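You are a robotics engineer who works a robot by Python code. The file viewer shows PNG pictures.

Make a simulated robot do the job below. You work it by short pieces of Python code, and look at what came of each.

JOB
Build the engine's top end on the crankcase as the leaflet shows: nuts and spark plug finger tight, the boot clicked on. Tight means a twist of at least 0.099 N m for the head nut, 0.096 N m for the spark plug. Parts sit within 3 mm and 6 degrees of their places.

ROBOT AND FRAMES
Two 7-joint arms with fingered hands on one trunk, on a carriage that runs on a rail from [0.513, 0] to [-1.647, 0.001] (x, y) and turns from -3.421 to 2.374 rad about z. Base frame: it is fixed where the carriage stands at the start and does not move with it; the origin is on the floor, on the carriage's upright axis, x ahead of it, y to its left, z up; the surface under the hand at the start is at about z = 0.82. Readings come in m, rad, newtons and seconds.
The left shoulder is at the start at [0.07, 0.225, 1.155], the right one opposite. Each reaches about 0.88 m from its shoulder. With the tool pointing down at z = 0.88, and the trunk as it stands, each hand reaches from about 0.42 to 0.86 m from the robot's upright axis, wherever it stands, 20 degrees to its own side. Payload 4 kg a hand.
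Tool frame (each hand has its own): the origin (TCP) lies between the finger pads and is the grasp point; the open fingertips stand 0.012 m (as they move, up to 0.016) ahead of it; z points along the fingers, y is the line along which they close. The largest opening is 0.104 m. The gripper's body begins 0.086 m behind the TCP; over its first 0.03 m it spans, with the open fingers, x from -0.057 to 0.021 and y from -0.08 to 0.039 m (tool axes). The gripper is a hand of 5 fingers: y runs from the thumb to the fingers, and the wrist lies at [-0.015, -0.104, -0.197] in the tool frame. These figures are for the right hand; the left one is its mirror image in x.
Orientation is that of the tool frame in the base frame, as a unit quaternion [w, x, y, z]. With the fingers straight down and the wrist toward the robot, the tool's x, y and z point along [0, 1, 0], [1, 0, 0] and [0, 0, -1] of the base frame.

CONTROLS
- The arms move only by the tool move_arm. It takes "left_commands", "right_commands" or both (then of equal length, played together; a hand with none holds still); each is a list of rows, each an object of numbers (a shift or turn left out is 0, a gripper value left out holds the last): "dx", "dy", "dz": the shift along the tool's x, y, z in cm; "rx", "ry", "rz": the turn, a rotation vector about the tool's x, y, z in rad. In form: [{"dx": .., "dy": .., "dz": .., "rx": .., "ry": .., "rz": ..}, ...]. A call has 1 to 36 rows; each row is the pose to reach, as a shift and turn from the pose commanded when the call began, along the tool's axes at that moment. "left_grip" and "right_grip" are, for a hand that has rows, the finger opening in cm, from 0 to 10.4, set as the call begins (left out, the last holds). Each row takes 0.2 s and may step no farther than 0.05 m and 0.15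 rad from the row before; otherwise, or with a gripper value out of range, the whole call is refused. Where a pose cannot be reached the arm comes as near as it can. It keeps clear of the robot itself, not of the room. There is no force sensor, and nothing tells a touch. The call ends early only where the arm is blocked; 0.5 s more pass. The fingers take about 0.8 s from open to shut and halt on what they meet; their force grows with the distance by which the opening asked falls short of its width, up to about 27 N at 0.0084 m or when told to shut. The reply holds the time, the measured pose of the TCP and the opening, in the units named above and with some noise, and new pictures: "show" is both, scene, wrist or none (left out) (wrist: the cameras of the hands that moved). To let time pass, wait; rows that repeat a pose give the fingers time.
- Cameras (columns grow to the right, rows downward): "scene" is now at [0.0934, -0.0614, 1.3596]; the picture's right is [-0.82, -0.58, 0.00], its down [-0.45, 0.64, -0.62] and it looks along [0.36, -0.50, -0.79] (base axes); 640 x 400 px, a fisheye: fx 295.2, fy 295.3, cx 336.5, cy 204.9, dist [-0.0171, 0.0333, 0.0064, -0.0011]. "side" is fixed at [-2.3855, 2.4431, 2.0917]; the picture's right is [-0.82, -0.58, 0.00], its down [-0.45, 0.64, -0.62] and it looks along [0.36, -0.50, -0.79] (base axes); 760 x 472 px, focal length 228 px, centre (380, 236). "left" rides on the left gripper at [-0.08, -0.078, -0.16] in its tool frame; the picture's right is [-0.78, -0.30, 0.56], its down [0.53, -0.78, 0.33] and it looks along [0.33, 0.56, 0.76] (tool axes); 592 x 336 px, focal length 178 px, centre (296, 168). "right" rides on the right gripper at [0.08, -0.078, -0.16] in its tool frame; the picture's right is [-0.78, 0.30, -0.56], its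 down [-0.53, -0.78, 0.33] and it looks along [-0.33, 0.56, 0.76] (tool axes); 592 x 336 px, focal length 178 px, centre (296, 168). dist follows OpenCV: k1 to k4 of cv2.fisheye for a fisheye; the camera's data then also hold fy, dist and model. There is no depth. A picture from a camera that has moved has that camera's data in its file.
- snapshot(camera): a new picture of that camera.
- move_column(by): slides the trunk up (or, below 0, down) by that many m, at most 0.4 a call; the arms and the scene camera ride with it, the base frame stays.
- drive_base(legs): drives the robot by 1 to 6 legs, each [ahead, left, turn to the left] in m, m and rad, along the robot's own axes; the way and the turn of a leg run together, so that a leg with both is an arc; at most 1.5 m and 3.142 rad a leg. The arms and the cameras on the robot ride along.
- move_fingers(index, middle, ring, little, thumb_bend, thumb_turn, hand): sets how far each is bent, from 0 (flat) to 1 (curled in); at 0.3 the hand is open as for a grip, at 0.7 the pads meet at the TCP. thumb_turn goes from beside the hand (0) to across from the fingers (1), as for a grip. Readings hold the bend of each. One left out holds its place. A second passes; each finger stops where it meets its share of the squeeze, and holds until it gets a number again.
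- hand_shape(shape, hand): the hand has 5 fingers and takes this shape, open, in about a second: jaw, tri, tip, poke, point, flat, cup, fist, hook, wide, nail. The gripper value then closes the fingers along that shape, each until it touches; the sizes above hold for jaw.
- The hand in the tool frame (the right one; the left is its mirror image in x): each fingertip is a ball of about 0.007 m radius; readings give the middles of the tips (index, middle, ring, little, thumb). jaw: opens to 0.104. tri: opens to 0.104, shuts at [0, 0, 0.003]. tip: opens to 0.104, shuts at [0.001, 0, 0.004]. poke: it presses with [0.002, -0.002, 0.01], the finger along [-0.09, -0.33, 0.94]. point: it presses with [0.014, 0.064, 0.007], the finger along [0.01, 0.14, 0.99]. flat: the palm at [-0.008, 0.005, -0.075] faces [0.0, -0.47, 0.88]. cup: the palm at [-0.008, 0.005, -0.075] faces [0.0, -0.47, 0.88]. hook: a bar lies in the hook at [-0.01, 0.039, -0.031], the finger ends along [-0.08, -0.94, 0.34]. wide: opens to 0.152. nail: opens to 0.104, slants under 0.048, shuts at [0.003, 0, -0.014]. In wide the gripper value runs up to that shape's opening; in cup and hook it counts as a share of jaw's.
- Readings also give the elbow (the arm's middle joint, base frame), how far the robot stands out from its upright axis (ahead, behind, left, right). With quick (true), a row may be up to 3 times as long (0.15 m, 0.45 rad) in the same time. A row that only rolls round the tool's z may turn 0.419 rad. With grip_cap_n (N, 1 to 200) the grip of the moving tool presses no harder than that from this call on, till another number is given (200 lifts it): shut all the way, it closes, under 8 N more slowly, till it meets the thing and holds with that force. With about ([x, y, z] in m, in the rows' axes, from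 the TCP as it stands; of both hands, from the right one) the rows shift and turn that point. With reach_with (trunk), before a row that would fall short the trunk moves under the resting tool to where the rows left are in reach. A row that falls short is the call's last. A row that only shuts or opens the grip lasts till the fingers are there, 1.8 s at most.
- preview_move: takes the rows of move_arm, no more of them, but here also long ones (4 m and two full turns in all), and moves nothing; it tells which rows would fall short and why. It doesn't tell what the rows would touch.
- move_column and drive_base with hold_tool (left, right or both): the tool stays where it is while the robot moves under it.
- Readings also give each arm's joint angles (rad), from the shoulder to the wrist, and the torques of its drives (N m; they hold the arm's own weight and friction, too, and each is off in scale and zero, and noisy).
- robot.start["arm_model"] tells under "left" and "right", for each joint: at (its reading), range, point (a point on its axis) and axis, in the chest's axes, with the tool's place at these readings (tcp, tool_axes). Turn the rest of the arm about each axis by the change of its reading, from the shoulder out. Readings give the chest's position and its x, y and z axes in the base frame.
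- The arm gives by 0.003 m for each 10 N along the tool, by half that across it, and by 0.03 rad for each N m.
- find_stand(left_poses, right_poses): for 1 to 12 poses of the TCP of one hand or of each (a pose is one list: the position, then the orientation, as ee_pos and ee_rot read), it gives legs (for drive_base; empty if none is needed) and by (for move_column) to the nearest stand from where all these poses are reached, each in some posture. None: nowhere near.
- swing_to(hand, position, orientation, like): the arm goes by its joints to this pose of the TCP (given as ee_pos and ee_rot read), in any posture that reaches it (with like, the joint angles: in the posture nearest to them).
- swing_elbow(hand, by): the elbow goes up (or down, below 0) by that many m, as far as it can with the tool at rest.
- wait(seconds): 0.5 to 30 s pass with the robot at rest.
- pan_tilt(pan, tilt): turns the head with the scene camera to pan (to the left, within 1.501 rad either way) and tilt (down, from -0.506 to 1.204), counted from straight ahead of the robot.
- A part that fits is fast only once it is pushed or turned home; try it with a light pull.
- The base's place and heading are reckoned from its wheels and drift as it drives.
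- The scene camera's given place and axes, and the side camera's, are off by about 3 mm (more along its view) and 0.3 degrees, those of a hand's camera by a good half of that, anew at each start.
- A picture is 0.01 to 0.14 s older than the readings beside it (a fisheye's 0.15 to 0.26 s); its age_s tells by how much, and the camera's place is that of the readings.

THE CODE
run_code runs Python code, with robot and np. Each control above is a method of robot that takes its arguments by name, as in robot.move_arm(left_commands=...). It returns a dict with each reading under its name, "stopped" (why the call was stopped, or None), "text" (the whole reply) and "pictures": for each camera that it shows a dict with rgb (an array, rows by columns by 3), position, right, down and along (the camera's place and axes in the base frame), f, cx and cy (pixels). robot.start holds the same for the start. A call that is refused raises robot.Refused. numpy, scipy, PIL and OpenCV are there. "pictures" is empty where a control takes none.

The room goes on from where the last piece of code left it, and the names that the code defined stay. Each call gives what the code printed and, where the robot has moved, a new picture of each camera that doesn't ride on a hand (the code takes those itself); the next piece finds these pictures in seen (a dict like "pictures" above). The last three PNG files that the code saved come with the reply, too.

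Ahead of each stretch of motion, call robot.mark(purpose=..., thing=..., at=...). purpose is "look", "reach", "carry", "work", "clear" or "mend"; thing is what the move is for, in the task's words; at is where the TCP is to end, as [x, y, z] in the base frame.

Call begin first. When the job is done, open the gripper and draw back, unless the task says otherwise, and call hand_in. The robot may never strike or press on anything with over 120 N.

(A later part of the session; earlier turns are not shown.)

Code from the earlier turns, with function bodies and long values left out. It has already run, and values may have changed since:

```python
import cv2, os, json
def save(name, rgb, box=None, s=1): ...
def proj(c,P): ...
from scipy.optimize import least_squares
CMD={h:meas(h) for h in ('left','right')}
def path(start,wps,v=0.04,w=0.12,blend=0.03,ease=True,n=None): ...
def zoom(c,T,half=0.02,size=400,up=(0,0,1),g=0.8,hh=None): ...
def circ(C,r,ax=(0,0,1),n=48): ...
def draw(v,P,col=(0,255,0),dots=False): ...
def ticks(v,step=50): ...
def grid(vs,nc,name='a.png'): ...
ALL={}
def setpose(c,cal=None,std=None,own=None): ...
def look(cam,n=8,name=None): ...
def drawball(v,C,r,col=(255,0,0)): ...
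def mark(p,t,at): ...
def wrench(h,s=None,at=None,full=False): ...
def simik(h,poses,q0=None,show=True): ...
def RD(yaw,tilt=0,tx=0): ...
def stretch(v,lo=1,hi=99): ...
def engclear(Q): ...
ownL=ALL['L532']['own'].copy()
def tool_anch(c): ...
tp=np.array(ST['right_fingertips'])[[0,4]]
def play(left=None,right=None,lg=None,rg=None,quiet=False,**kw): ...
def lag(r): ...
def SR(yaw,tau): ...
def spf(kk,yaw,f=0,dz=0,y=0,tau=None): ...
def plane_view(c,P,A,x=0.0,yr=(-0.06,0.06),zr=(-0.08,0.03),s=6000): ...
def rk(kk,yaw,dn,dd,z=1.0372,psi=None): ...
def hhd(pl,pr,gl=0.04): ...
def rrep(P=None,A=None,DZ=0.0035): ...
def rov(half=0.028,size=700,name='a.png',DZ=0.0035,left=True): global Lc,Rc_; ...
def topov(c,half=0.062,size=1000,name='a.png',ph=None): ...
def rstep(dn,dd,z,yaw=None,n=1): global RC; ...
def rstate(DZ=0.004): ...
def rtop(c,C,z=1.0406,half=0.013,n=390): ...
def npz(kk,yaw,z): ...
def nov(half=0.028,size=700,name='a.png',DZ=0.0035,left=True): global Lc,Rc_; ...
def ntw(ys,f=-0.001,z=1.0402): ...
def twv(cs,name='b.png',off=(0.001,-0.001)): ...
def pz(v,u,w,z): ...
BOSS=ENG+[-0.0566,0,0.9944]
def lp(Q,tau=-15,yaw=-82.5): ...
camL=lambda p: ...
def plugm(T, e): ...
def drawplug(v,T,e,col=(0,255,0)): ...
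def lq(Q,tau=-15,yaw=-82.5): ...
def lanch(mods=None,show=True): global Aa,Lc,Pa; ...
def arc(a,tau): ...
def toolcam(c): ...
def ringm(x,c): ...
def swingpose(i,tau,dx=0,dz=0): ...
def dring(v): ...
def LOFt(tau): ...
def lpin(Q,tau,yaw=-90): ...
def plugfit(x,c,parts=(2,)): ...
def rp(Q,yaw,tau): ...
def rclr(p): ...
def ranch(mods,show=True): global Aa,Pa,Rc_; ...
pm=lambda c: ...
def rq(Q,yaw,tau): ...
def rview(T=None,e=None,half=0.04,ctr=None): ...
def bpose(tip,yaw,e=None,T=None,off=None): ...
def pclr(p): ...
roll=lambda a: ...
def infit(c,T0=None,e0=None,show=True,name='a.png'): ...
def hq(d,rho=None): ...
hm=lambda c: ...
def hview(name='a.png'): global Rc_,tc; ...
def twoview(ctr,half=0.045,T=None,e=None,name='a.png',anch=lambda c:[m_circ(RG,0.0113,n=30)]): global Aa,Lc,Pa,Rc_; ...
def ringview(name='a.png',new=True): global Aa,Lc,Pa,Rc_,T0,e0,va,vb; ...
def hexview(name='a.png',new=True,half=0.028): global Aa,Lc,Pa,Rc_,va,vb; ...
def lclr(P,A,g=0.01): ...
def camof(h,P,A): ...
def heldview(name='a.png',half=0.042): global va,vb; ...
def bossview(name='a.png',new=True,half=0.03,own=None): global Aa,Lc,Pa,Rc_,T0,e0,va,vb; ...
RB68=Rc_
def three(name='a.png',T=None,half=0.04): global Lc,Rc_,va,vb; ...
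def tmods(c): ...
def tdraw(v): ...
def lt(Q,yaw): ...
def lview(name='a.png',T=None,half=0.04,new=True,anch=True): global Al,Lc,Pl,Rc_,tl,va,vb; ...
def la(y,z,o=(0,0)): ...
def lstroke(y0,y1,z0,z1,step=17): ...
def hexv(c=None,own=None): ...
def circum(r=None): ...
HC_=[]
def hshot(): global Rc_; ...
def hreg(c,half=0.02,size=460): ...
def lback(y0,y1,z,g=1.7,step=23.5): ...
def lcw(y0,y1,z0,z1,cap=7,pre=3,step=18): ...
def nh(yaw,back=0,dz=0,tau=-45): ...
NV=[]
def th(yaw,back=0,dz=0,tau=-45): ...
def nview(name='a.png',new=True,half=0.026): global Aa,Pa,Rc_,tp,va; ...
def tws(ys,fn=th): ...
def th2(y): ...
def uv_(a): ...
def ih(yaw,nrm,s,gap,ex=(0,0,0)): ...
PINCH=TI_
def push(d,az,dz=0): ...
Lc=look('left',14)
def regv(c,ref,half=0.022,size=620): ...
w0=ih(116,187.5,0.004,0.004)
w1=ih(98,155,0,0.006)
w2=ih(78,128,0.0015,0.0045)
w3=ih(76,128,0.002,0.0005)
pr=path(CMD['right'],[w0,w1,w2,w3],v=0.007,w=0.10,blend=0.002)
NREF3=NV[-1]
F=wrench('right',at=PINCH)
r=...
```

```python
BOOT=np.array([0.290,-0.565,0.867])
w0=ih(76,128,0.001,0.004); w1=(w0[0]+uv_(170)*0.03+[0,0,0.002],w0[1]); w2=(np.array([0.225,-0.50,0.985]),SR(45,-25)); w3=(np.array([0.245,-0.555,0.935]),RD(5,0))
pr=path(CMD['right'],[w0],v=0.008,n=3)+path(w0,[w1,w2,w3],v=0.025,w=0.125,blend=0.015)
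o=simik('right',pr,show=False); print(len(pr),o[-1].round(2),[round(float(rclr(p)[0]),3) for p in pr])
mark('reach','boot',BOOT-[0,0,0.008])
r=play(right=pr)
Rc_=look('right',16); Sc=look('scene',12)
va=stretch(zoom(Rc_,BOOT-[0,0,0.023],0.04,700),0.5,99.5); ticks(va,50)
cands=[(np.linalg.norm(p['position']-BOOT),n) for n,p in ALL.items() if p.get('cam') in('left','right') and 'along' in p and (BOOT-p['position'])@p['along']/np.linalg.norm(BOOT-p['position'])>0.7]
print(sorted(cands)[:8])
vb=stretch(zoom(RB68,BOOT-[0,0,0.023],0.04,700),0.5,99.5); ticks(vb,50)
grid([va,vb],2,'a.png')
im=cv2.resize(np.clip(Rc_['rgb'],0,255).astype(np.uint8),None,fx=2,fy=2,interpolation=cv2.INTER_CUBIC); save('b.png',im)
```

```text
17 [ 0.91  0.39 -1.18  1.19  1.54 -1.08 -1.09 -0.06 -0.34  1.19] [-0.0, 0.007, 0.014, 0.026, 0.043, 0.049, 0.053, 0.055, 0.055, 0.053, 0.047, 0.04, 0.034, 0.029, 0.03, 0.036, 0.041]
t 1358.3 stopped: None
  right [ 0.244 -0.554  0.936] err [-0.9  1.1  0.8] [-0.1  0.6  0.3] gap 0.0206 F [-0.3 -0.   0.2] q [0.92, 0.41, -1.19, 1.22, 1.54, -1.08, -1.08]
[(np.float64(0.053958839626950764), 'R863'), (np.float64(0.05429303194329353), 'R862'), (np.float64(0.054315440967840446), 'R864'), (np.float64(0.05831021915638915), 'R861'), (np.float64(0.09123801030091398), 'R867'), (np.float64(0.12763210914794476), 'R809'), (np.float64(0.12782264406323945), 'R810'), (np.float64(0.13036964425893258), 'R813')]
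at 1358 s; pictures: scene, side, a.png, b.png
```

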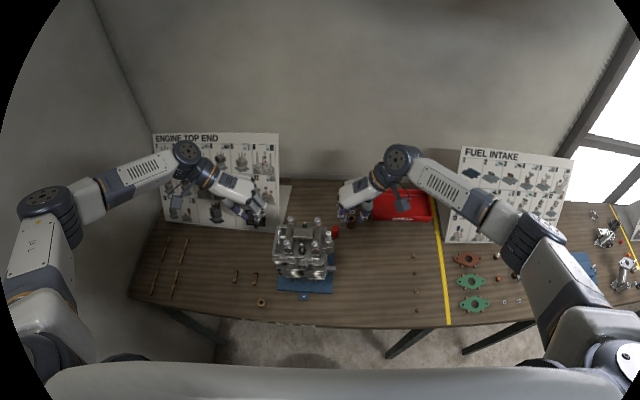

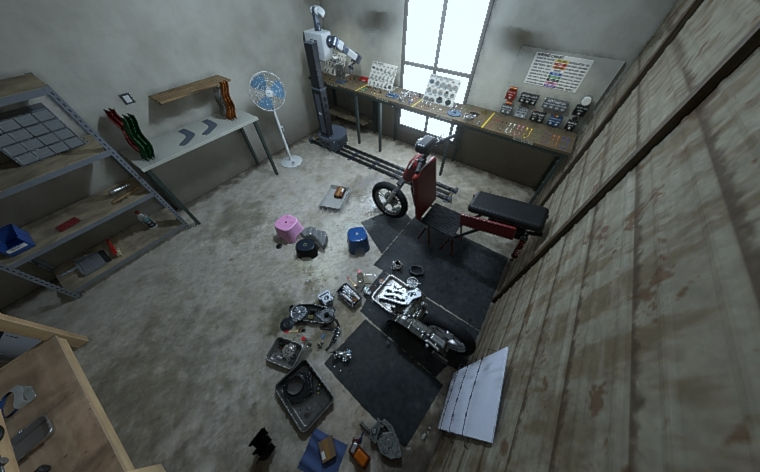

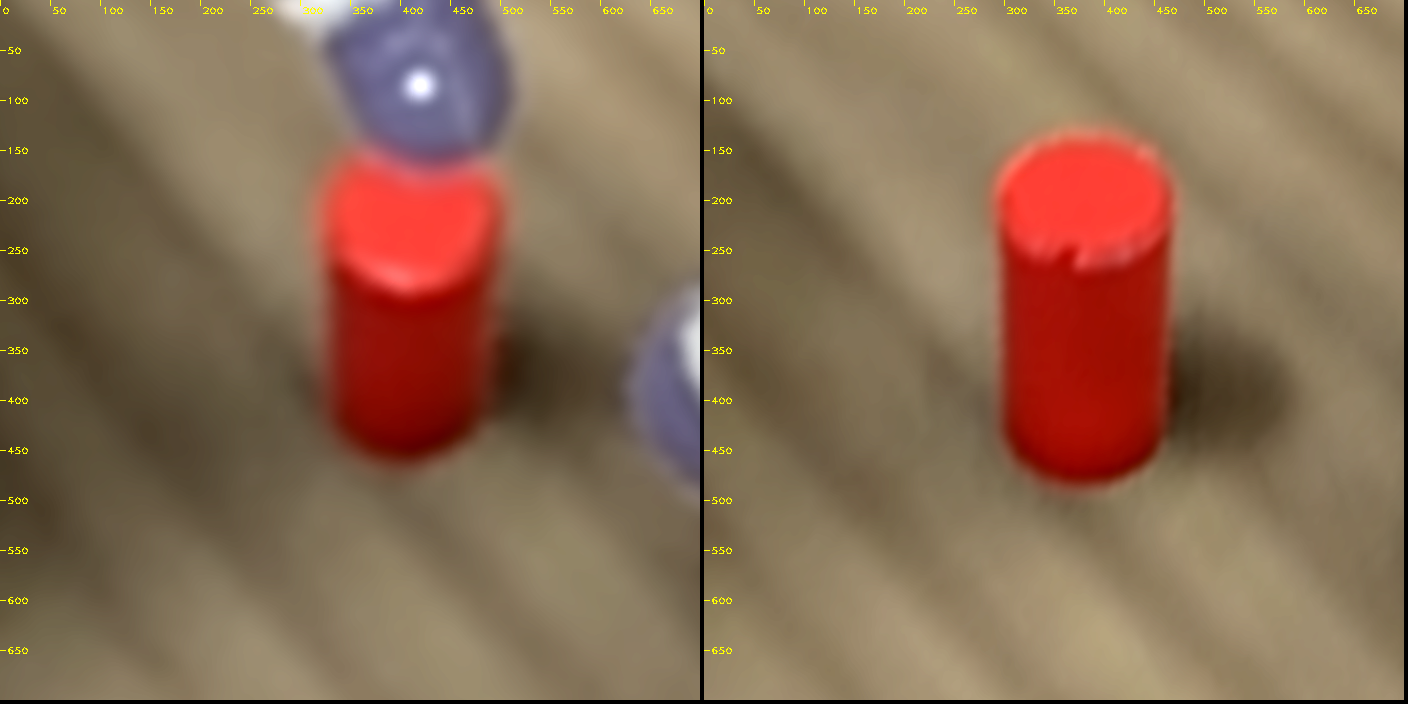

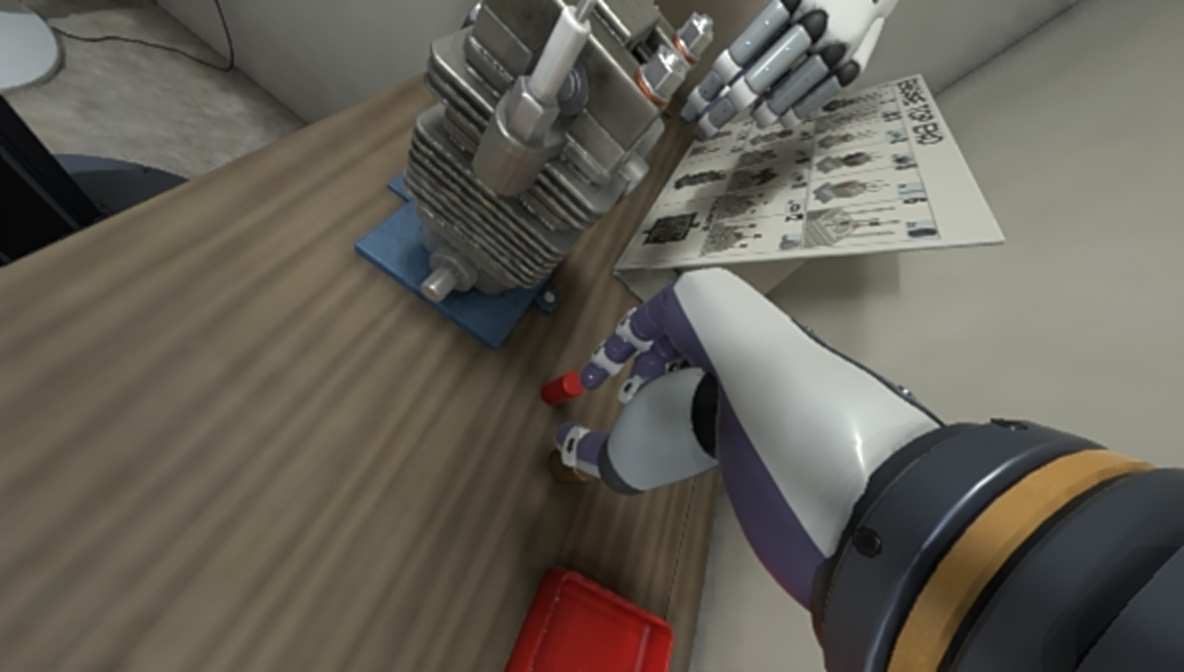

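```python
def redmask(v):
    a=v['rgb'].astype(float); return (a[...,0]-np.maximum(a[...,1],a[...,2]))/(a[...,0]+20)
views=[]
for c in [Rc_,RB68,ALL['R1100'],ALL['R809'],ALL['R813'],NREF3,HC_[-1]]:
    d=BOOT-c['position']; uv=proj(c,BOOT[None])[0]
    if not(10<uv[0]<582 and 10<uv[1]<326): print('out',c['name']); continue
    v=zoom(c,BOOT-[0,0,0.023],0.04,460,g=1.0); views.append((c,v)); print(c['name'],c['st']['t'],np.round(c['position'],3),(np.array(c.get('own',np.zeros(6)))*1000).round(1))
def cyl_sil(v,x,y,zt,r_):
    P=np.r_[circ(np.array([x,y,zt]),r_,np.array([0,0,1.]),40),circ(np.array([x,y,0.8206]),r_,np.array([0,0,1.]),40)]
    uv=proj(v,P); return uv[cv2.convexHull(uv.astype(np.float32),returnPoints=False).ravel()]
out=[]
for c,v in views:
    m=(redmask(v)>0.42).astype(np.uint8); cs=max(cv2.findContours(m,cv2.RETR_EXTERNAL,cv2.CHAIN_APPROX_NONE)[0] or [np.zeros((1,1,2),int)],key=len)[:,0,:].astype(float)[::6]
    def f(p):
        H=cyl_sil(v,*p).astype(np.float32); return np.array([cv2.pointPolygonTest(H,(float(a),float(b)),True) for a,b in cs])
    s=least_squares(f,[0.292,-0.567,0.865,0.0095],x_scale=1e-3,diff_step=3e-4,loss='soft_l1',f_scale=2); print(c['name'],s.x.round(4),np.abs(s.fun).mean().round(1))
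    vv=stretch(v,0.5,99.5); draw(vv,circ(np.r_[s.x[:3]],s.x[3],np.array([0,0,1.]),24),(0,255,0),True); draw(vv,circ(np.r_[s.x[:2],0.8206],s.x[3],np.array([0,0,1.]),24),(0,255,0),True); out.append(vv)
grid(out,4 if len(out)>=4 else len(out),'a.png')
# best stored view of the leaflet's last row
T14=np.array([0.745,-0.578,0.865]); best=[]
for n,p in ALL.items():
    if p.get('cam') not in('left','right') or 'along' not in p: continue
    uv=proj(p,T14[None])[0]; d=T14-p['position']
    if d@p['along']>0 and 40<uv[0]<550 and 30<uv[1]<300 and d[1]<-0.04: best.append((round(float(np.linalg.norm(d)),3),n))
print(sorted(best)[:10])
```

```text
R1240 1358.3 [ 0.163 -0.484  1.096] [0. 0. 0. 0. 0. 0.]
R1151 1189.2 [ 0.113 -0.452  1.101] [0. 0. 0. 0. 0. 0.]
R1100 1122.4 [ 0.234 -0.371  1.187] [0. 0. 0. 0. 0. 0.]
R809 791.3 [ 0.274 -0.559  0.993] [0. 0. 0. 0. 0. 0.]
R813 795.8 [ 0.258 -0.553  0.993] [0. 0. 0. 0. 0. 0.]
R1235 1350.7 [ 0.104 -0.487  1.067] [0. 0. 0. 0. 0. 0.]
R1205 1308.1 [ 0.089 -0.459  1.084] [-3.5 -0.2 -0.5 -1.8 -0.4  6.1]
R1240 [ 0.293 -0.575  0.858  0.009] 2.9
R1151 [ 0.295 -0.572  0.861  0.009] 0.8
R1100 [ 0.292 -0.575  0.861  0.009] 1.1
R809 [ 0.293 -0.575  0.848  0.011] 0.9
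R813 [ 0.292 -0.574  0.859  0.01 ] 1.0
R1235 [ 0.295 -0.574  0.861  0.01 ] 0.6
R1205 [ 0.291 -0.573  0.859  0.009] 7.3
[(0.175, 'L161'), (0.187, 'L154'), (0.191, 'L151'), (0.191, 'L152'), (0.194, 'L153'), (0.197, 'L160'), (0.214, 'L150'), (0.222, 'L155'), (0.224, 'L466'), (0.224, 'L468')]
at 1358 s; pictures: a.png
```

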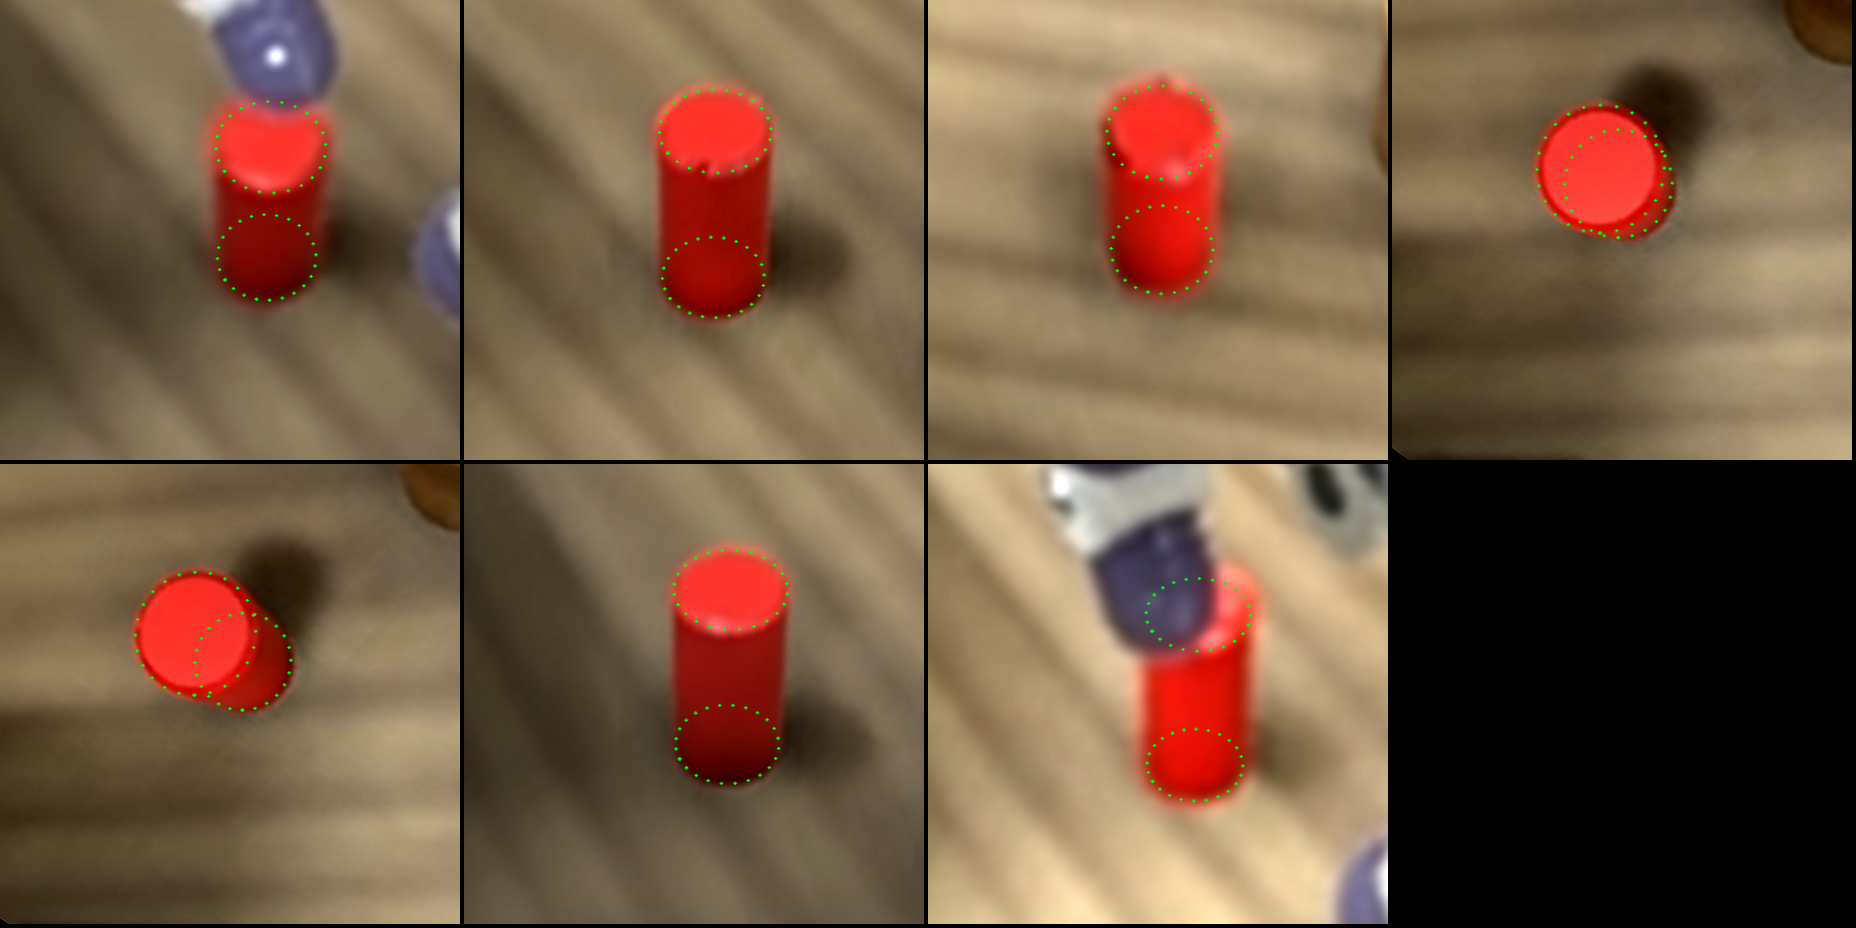

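```python
BOOT=np.array([0.2925,-0.5742,0.861])
vs=[]
for n in ['L161','L151','L466','L150']:
    c=ALL[n]; v=stretch(zoom(c,np.array([0.72,-0.578,0.86]),0.11,900,hh=0.055),0.5,99.5); vs.append(v)
grid(vs,2,'a.png')
```

```text
at 1358 s; pictures: a.png
```

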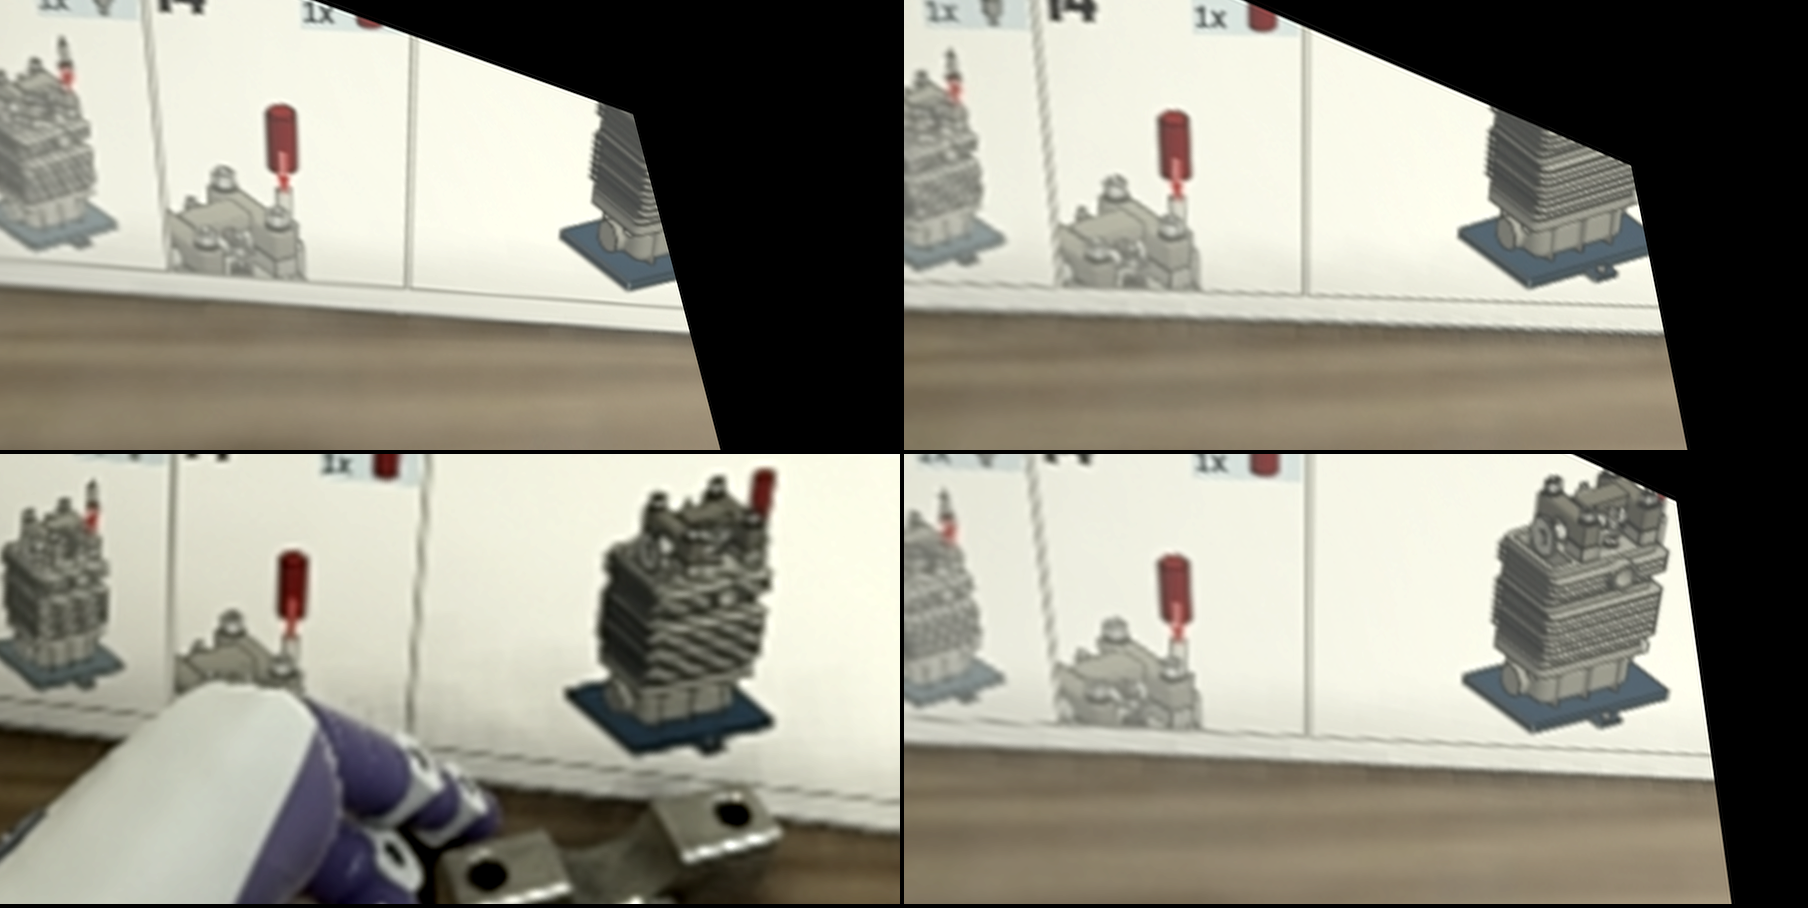

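```python
Pa,Aa=tool_anch(Rc_); OB=CMD['right'][0]-Pa; print((OB*1000).round(1))
PB=np.array([0,0.0018,0.0037])
def bt(Q,yaw=5,off=None): A=RD(yaw); return np.asarray(Q)-A@PB+(OB if off is None else off),A
ST=robot.hand_shape(shape='tri',hand='right')
pr=path(CMD['right'],[bt(BOOT+[-0.012,0.004,0.045]),bt(BOOT+[0,0,0.012])],v=0.018,blend=0.015)
print([round(float(rclr(p)[0]),3) for p in pr])
r=play(right=pr+[pr[-1]],rg=3.4,grip_cap_n=10)
def bootview(name='a.png',T=None,half=0.042):
    global Rc_,Lc,Pa,Aa,va,vb,tp
    Rc_=look('right',14); Pa,Aa=tool_anch(Rc_); tp=Pa+np.array(ST['right_fingertips'])[[0,1,4]]@Aa.T; Lc=look('left',12); Lc['own']=ownL.copy(); setpose(Lc)
    T=BOOT-[0,0,0.01] if T is None else T
    va=stretch(zoom(Rc_,T,half,750),0.5,99.5); vb=stretch(zoom(Lc,T,half,750),0.5,99.5)
    for v in (va,vb):
        ticks(v,50)
        for p_ in tp: drawball(v,p_,0.007)
        draw(v,np.array([Pa+Aa@PB]),(255,0,255),True)
        for z in (0.8206,BOOT[2]): draw(v,circ(np.r_[BOOT[:2],z],0.0095,np.array([0,0,1.]),24),(0,255,0),True)
    grid([va,vb],2,name); print(ST['t'],'pinch-BOOT',((Pa+Aa@PB-BOOT)*1000).round(1),'F',wrench('right').round(1),(np.array(ST['right_fingertips'])[[0,1,4]]*1000).round(1).tolist())
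bootview()
```

```text
[-0.7  2.9  0.3]
[0.04, 0.04, 0.042, 0.044, 0.046, 0.047]
t 1361.1 stopped: None
  right [ 0.289 -0.571  0.879] err [-0.5  0.7  2.3] [-0.2  0.5  0.4] gap 0.0322 F [-0.2  0.  -0.4] q [0.89, 0.2, -1.19, 0.89, 1.54, -1.02, -1.24]
1361.1 pinch-BOOT [-0.5  1.  13. ] F [-0.2  0.  -0.4] [[9.2, 24.5, 4.0], [-7.6, 23.8, 4.4], [0.0, -25.0, 2.7]]
at 1361 s; pictures: scene, side, a.png
```

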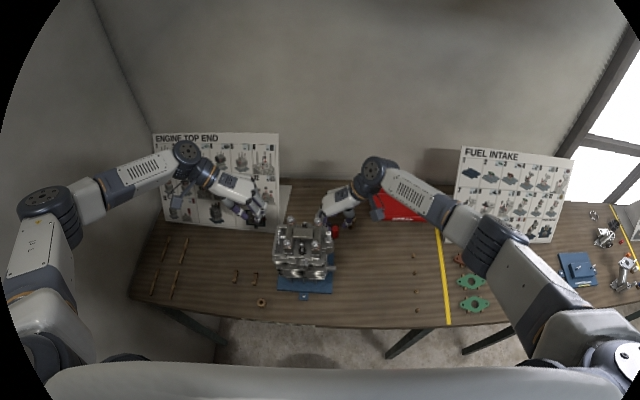

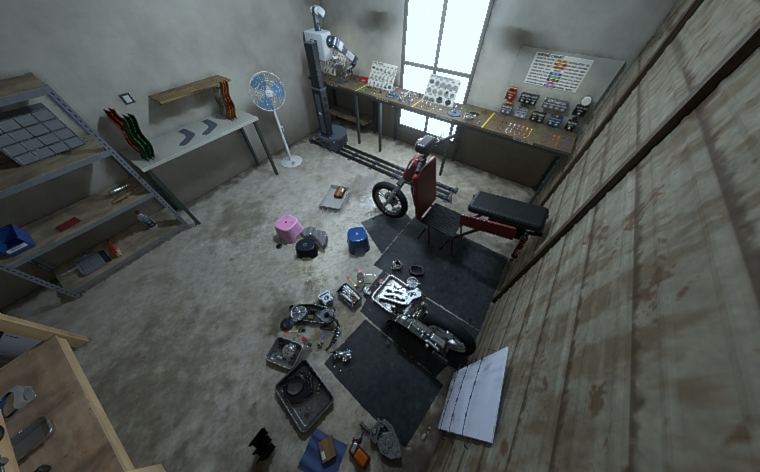

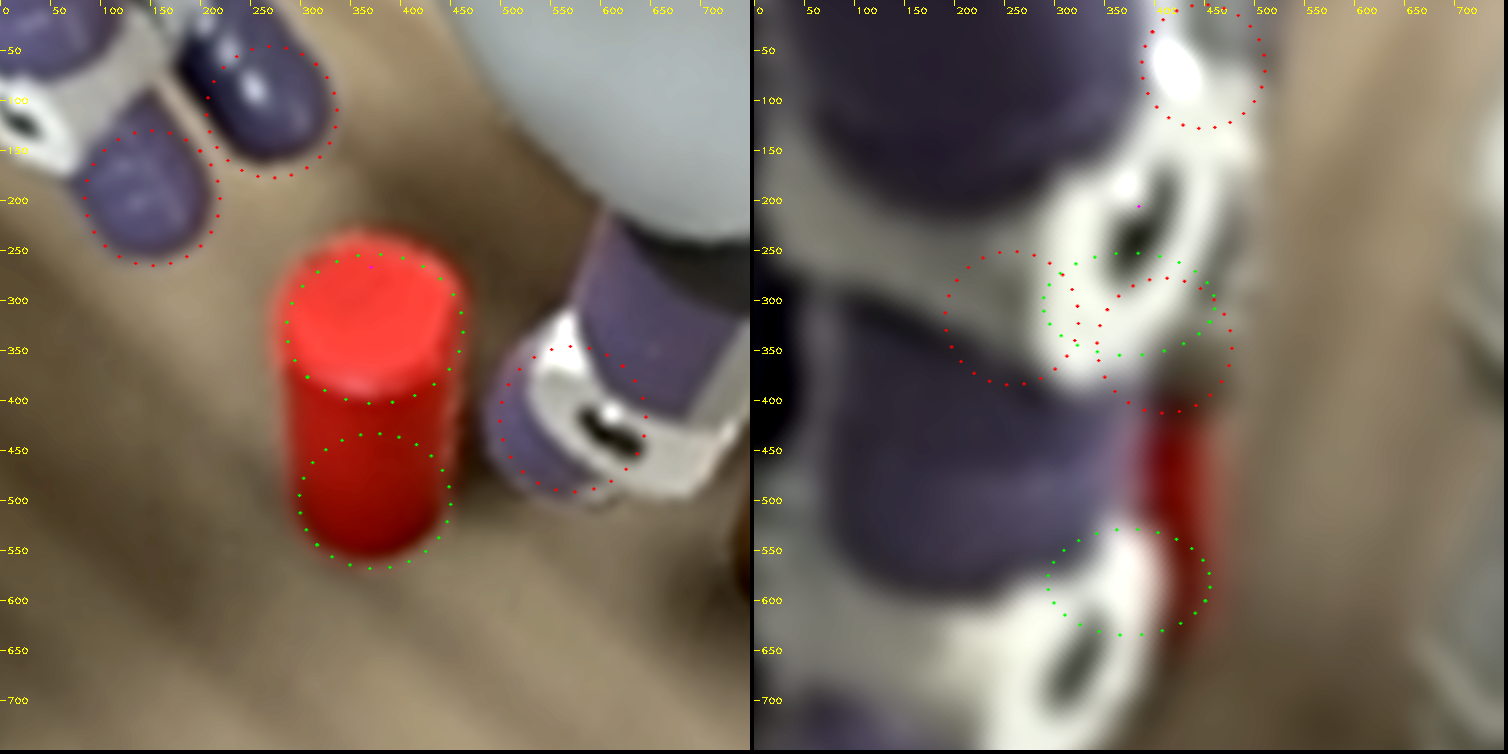

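```python
P,A=CMD['right']; d=np.array([-0.0002,-0.0008,-0.020])
r=play(right=[(P+d*s,A) for s in (0.15,0.5,0.85,1)],quiet=True); print(wrench('right').round(1))
r=play(right=[(P+d,A)]*3,rg=0,grip_cap_n=10,quiet=True); bootview()
```

```text
[ 0.3 -0.  -0.4]
1364.2 pinch-BOOT [-0.7  0.2 -9.2] F [-0.   0.2 -0.1] [[8.0, 10.6, 3.8], [-7.9, 13.7, 3.3], [0.1, -15.8, 3.3]]
at 1364 s; pictures: scene, side, a.png
```

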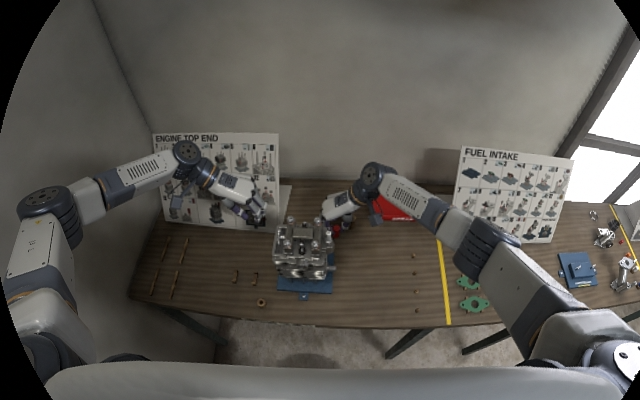

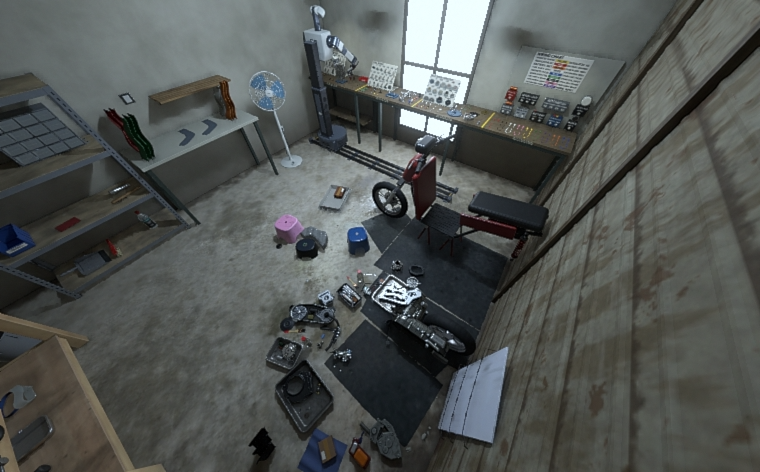

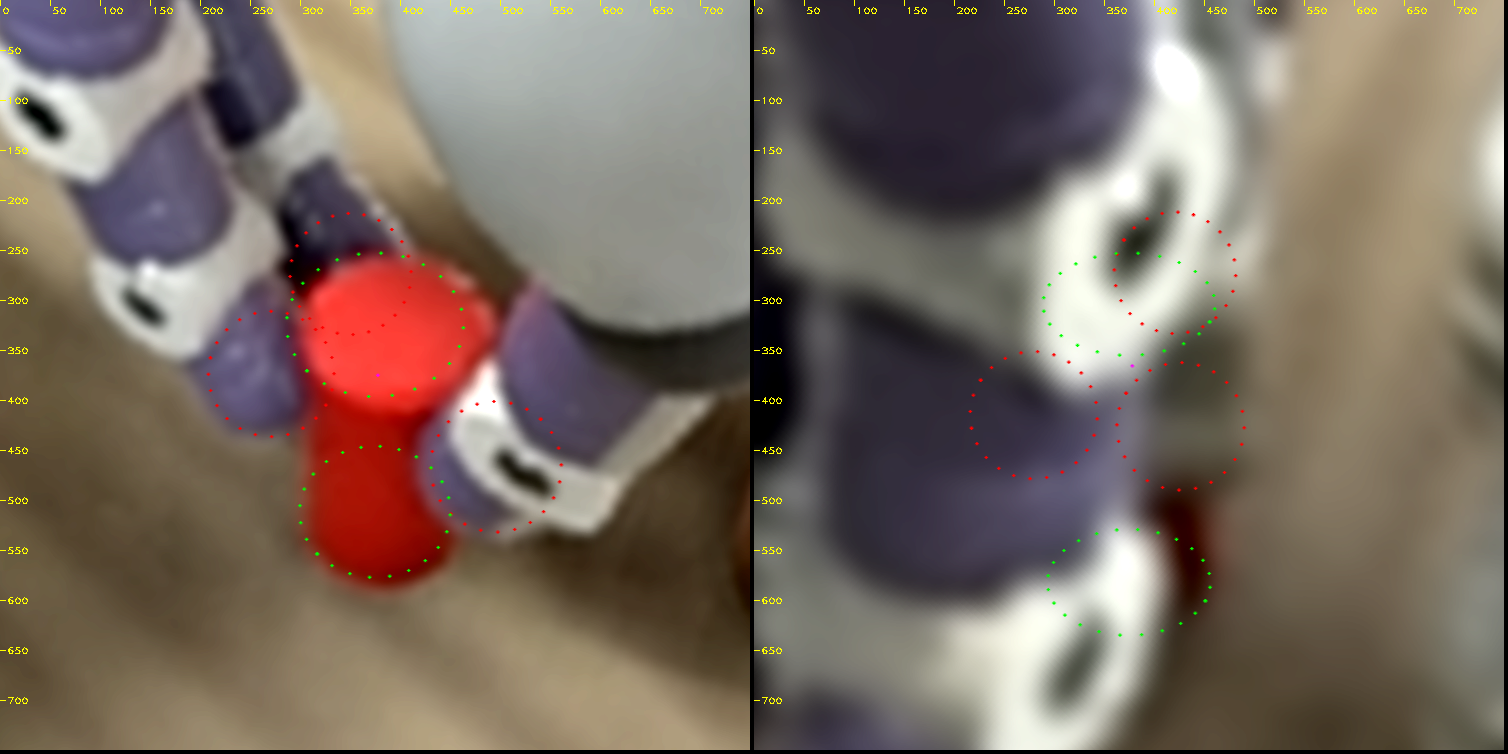

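```python
def circR(r=None):
    t=np.array((r or ST)['right_fingertips'])[[0,1,4],:2]*1000; M=2*(t[1:]-t[0]); b=(t[1:]**2).sum(1)-(t[0]**2).sum(); c_=np.linalg.solve(M,b); return c_.round(1),round(float(np.linalg.norm(t[0]-c_)),1)
print(circR()); PB=np.array([-0.002,0.0002,0.0037])
P,A=CMD['right']; OB2=np.array([-0.001,0.0005,0.002])
wB=[(P+[0,0,0.04],A),(np.array([0.287,-0.56,1.04]),A),(np.array([0.29,-0.50,1.098]),A),bt(np.r_[BOSS[:2],1.086],5,OB2)]
pr=path(CMD['right'],wB,v=0.03,blend=0.03); o=simik('right',pr,show=False); print(len(pr),o[-1].round(2),[round(float(rclr(p)[0]),3) for p in pr])
print([round(float(engclear(p[0]-[0,0,0.034])-0.0095),3) for p in pr],min(hhd(CMD['left'],p,0.01) for p in pr))
mark('carry','boot',np.r_[BOSS[:2],1.055])
r=play(right=pr)
BB=np.array([-0.002,0.0002,0.0337]); eB=np.array([0,0,1.])
def bview(name='a.png',T=None,half=0.04,new=True,own=None):
    global Rc_,Lc,Pa,Aa,va,vb,tp
    if new: Rc_=look('right',16); Lc=look('left',16); Lc['own']=ownL.copy(); setpose(Lc)
    if own is not None: Rc_['own']=own; setpose(Rc_)
    Pa,Aa=tool_anch(Rc_); tp=Pa+np.array(ST['right_fingertips'])[[0,1,4]]@Aa.T
    T=BOSS+[0,0,0.06] if T is None else T
    va=stretch(zoom(Rc_,T,half,800),0.5,99.5); vb=stretch(zoom(Lc,T,half,800),0.5,99.5); B0=Pa+Aa@BB; e=Aa@eB
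    for v in (va,vb):
        ticks(v,50); drawplug(v,BOSS-[0,0,0.014],np.array([0,0,-1.])); tdraw(v)
        for s in (0,0.04): draw(v,circ(B0-e*s,0.0095,e,24),(255,255,0),True)
    grid([va,vb],2,name); print(ST['t'],'bottom-BOSS',((B0-BOSS)*1000).round(1),'F',wrench('right').round(1),(np.array(ST['right_fingertips'])[[0,1,4]]*1000).round(1).tolist())
bview()
```

```text
(array([-2.4, -0.7]), 15.4)
12 [ 1.04  0.52 -1.18  1.85  1.42 -1.2  -0.44 -0.09 -0.35  1.23] [0.048, 0.047, 0.045, 0.044, 0.044, 0.047, 0.05, 0.048, 0.044, 0.041, 0.042, 0.043]
[0.06, 0.06, 0.058, 0.056, 0.053, 0.051, 0.042, 0.032, 0.036, 0.025, 0.025, 0.028] 0.12891702934993107
t 1367.0 stopped: None
  right [ 0.3   -0.448  1.093] err [ 1.2 -0.7  1.4] [-0.3  0.5  0.4] gap 0.0106 F [-0.5  0.2 -0.2] q [1.05, 0.51, -1.19, 1.85, 1.42, -1.2, -0.44]
1367.0 bottom-BOSS [ 0.7 -2.5 63.4] F [-0.5  0.2 -0.2] [[9.1, 10.8, 4.2], [-9.3, 12.2, 4.3], [-0.1, -15.3, 3.5]]
at 1367 s; pictures: scene, side, a.png
```

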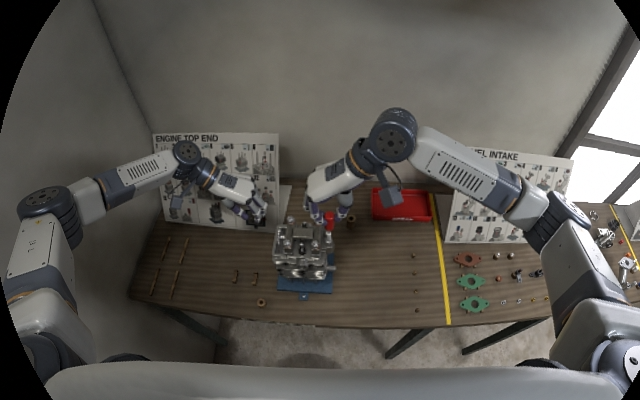

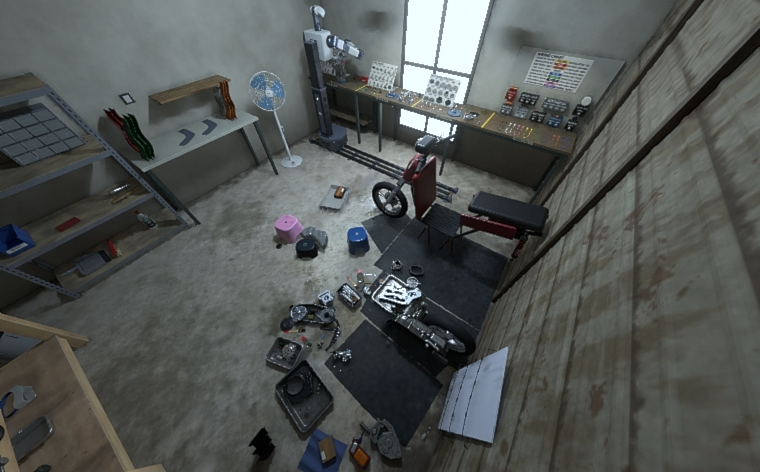

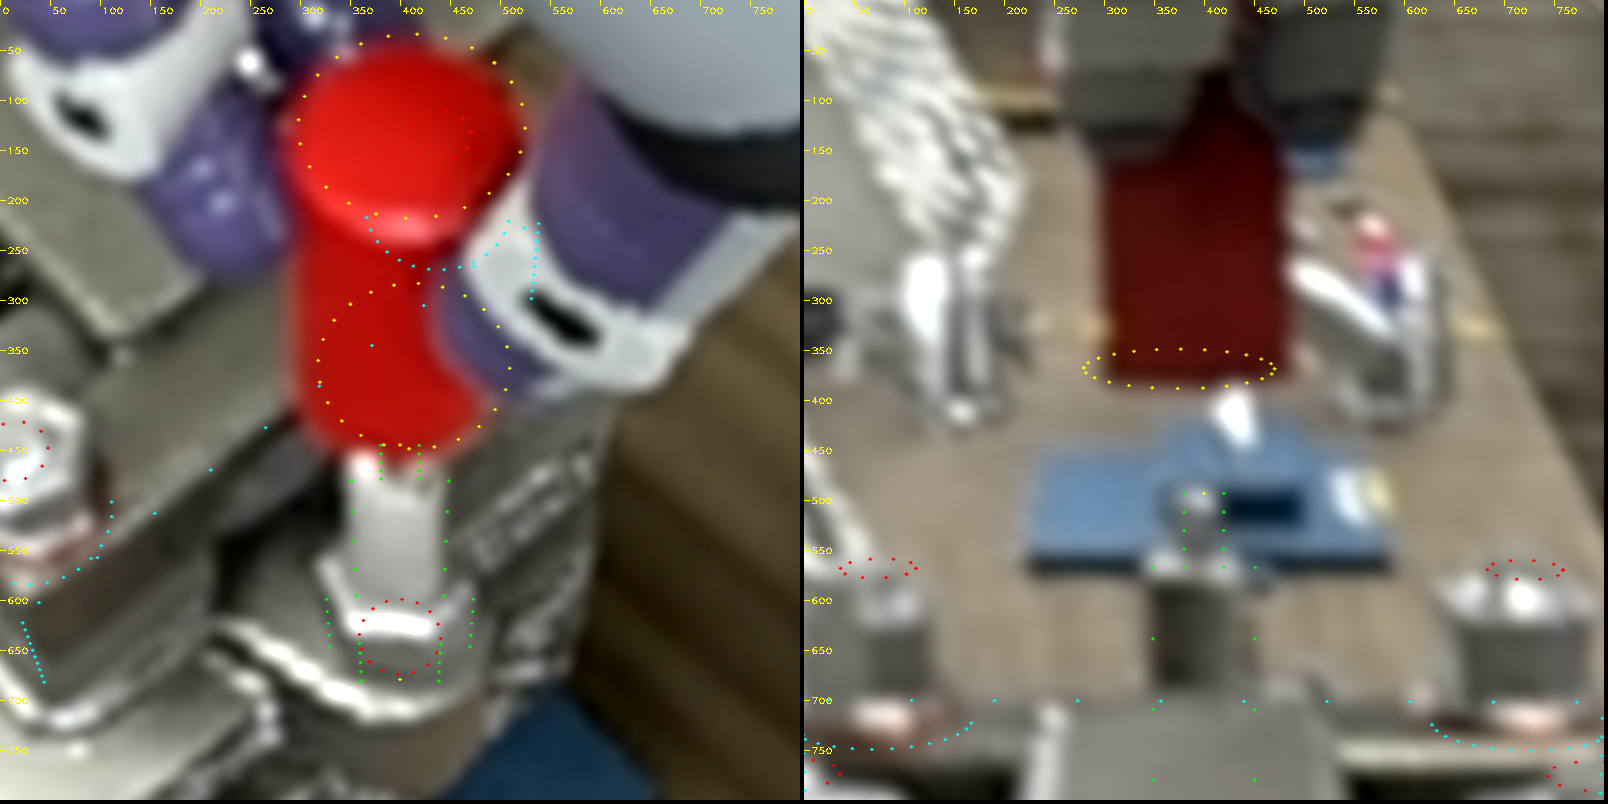

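```python
P,A=CMD['right']; d=np.array([0.0,-0.0004,-0.0155])
r=play(right=[(P+d*s,A) for s in (0.2,0.55,0.85,1)],quiet=True); bview(T=BOSS+[0,0,0.05])
```

```text
1368.3 bottom-BOSS [ 0.7 -4.5 46.2] F [-0.6 -0.1  0. ] [[9.1, 10.8, 4.2], [-8.8, 13.0, 4.0], [-0.1, -15.3, 3.5]]
at 1368 s; pictures: scene, side, a.png
```

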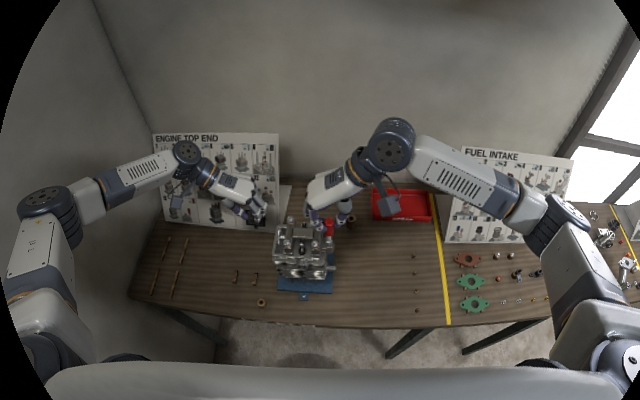

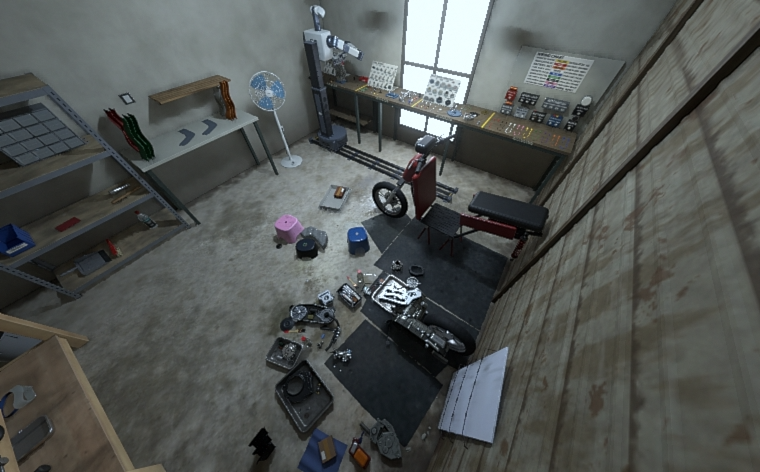

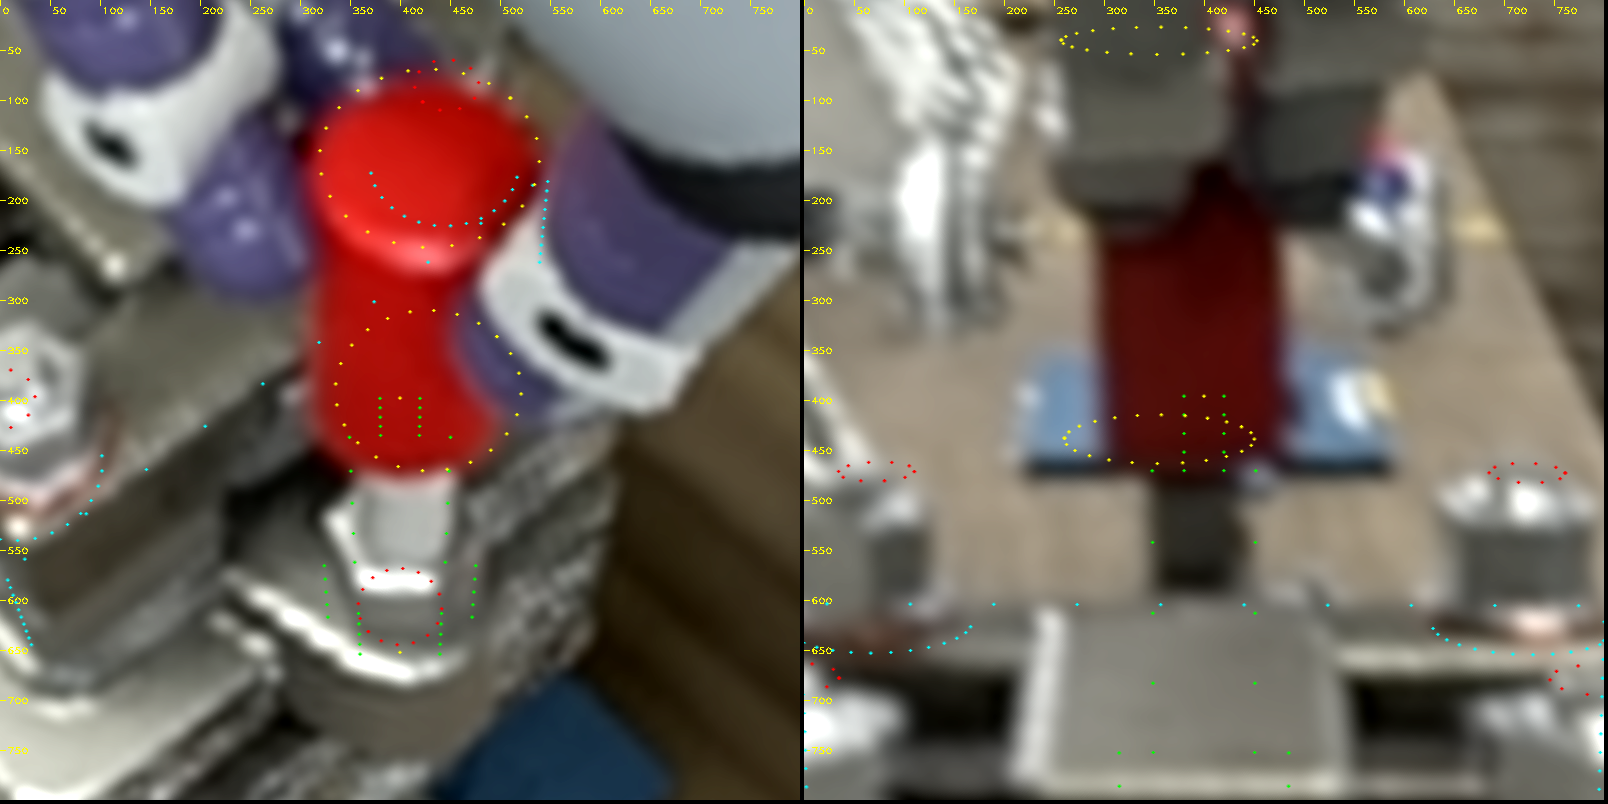

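```python
P,A=CMD['right']; d=np.array([0.0,0.0002,-0.009])
mark('work','boot',np.r_[BOSS[:2],1.052])
r=play(right=[(P+d*s,A) for s in (0.25,0.5,0.8,1)],quiet=True); bview(T=BOSS+[0,0,0.045])
```

```text
1369.4 bottom-BOSS [ 1.9 -2.8 37.4] F [ 0.6  0.2 -1.1] [[9.1, 10.0, 4.2], [-8.2, 12.8, 3.9], [-0.1, -15.3, 3.5]]
at 1369 s; pictures: scene, side, a.png
```

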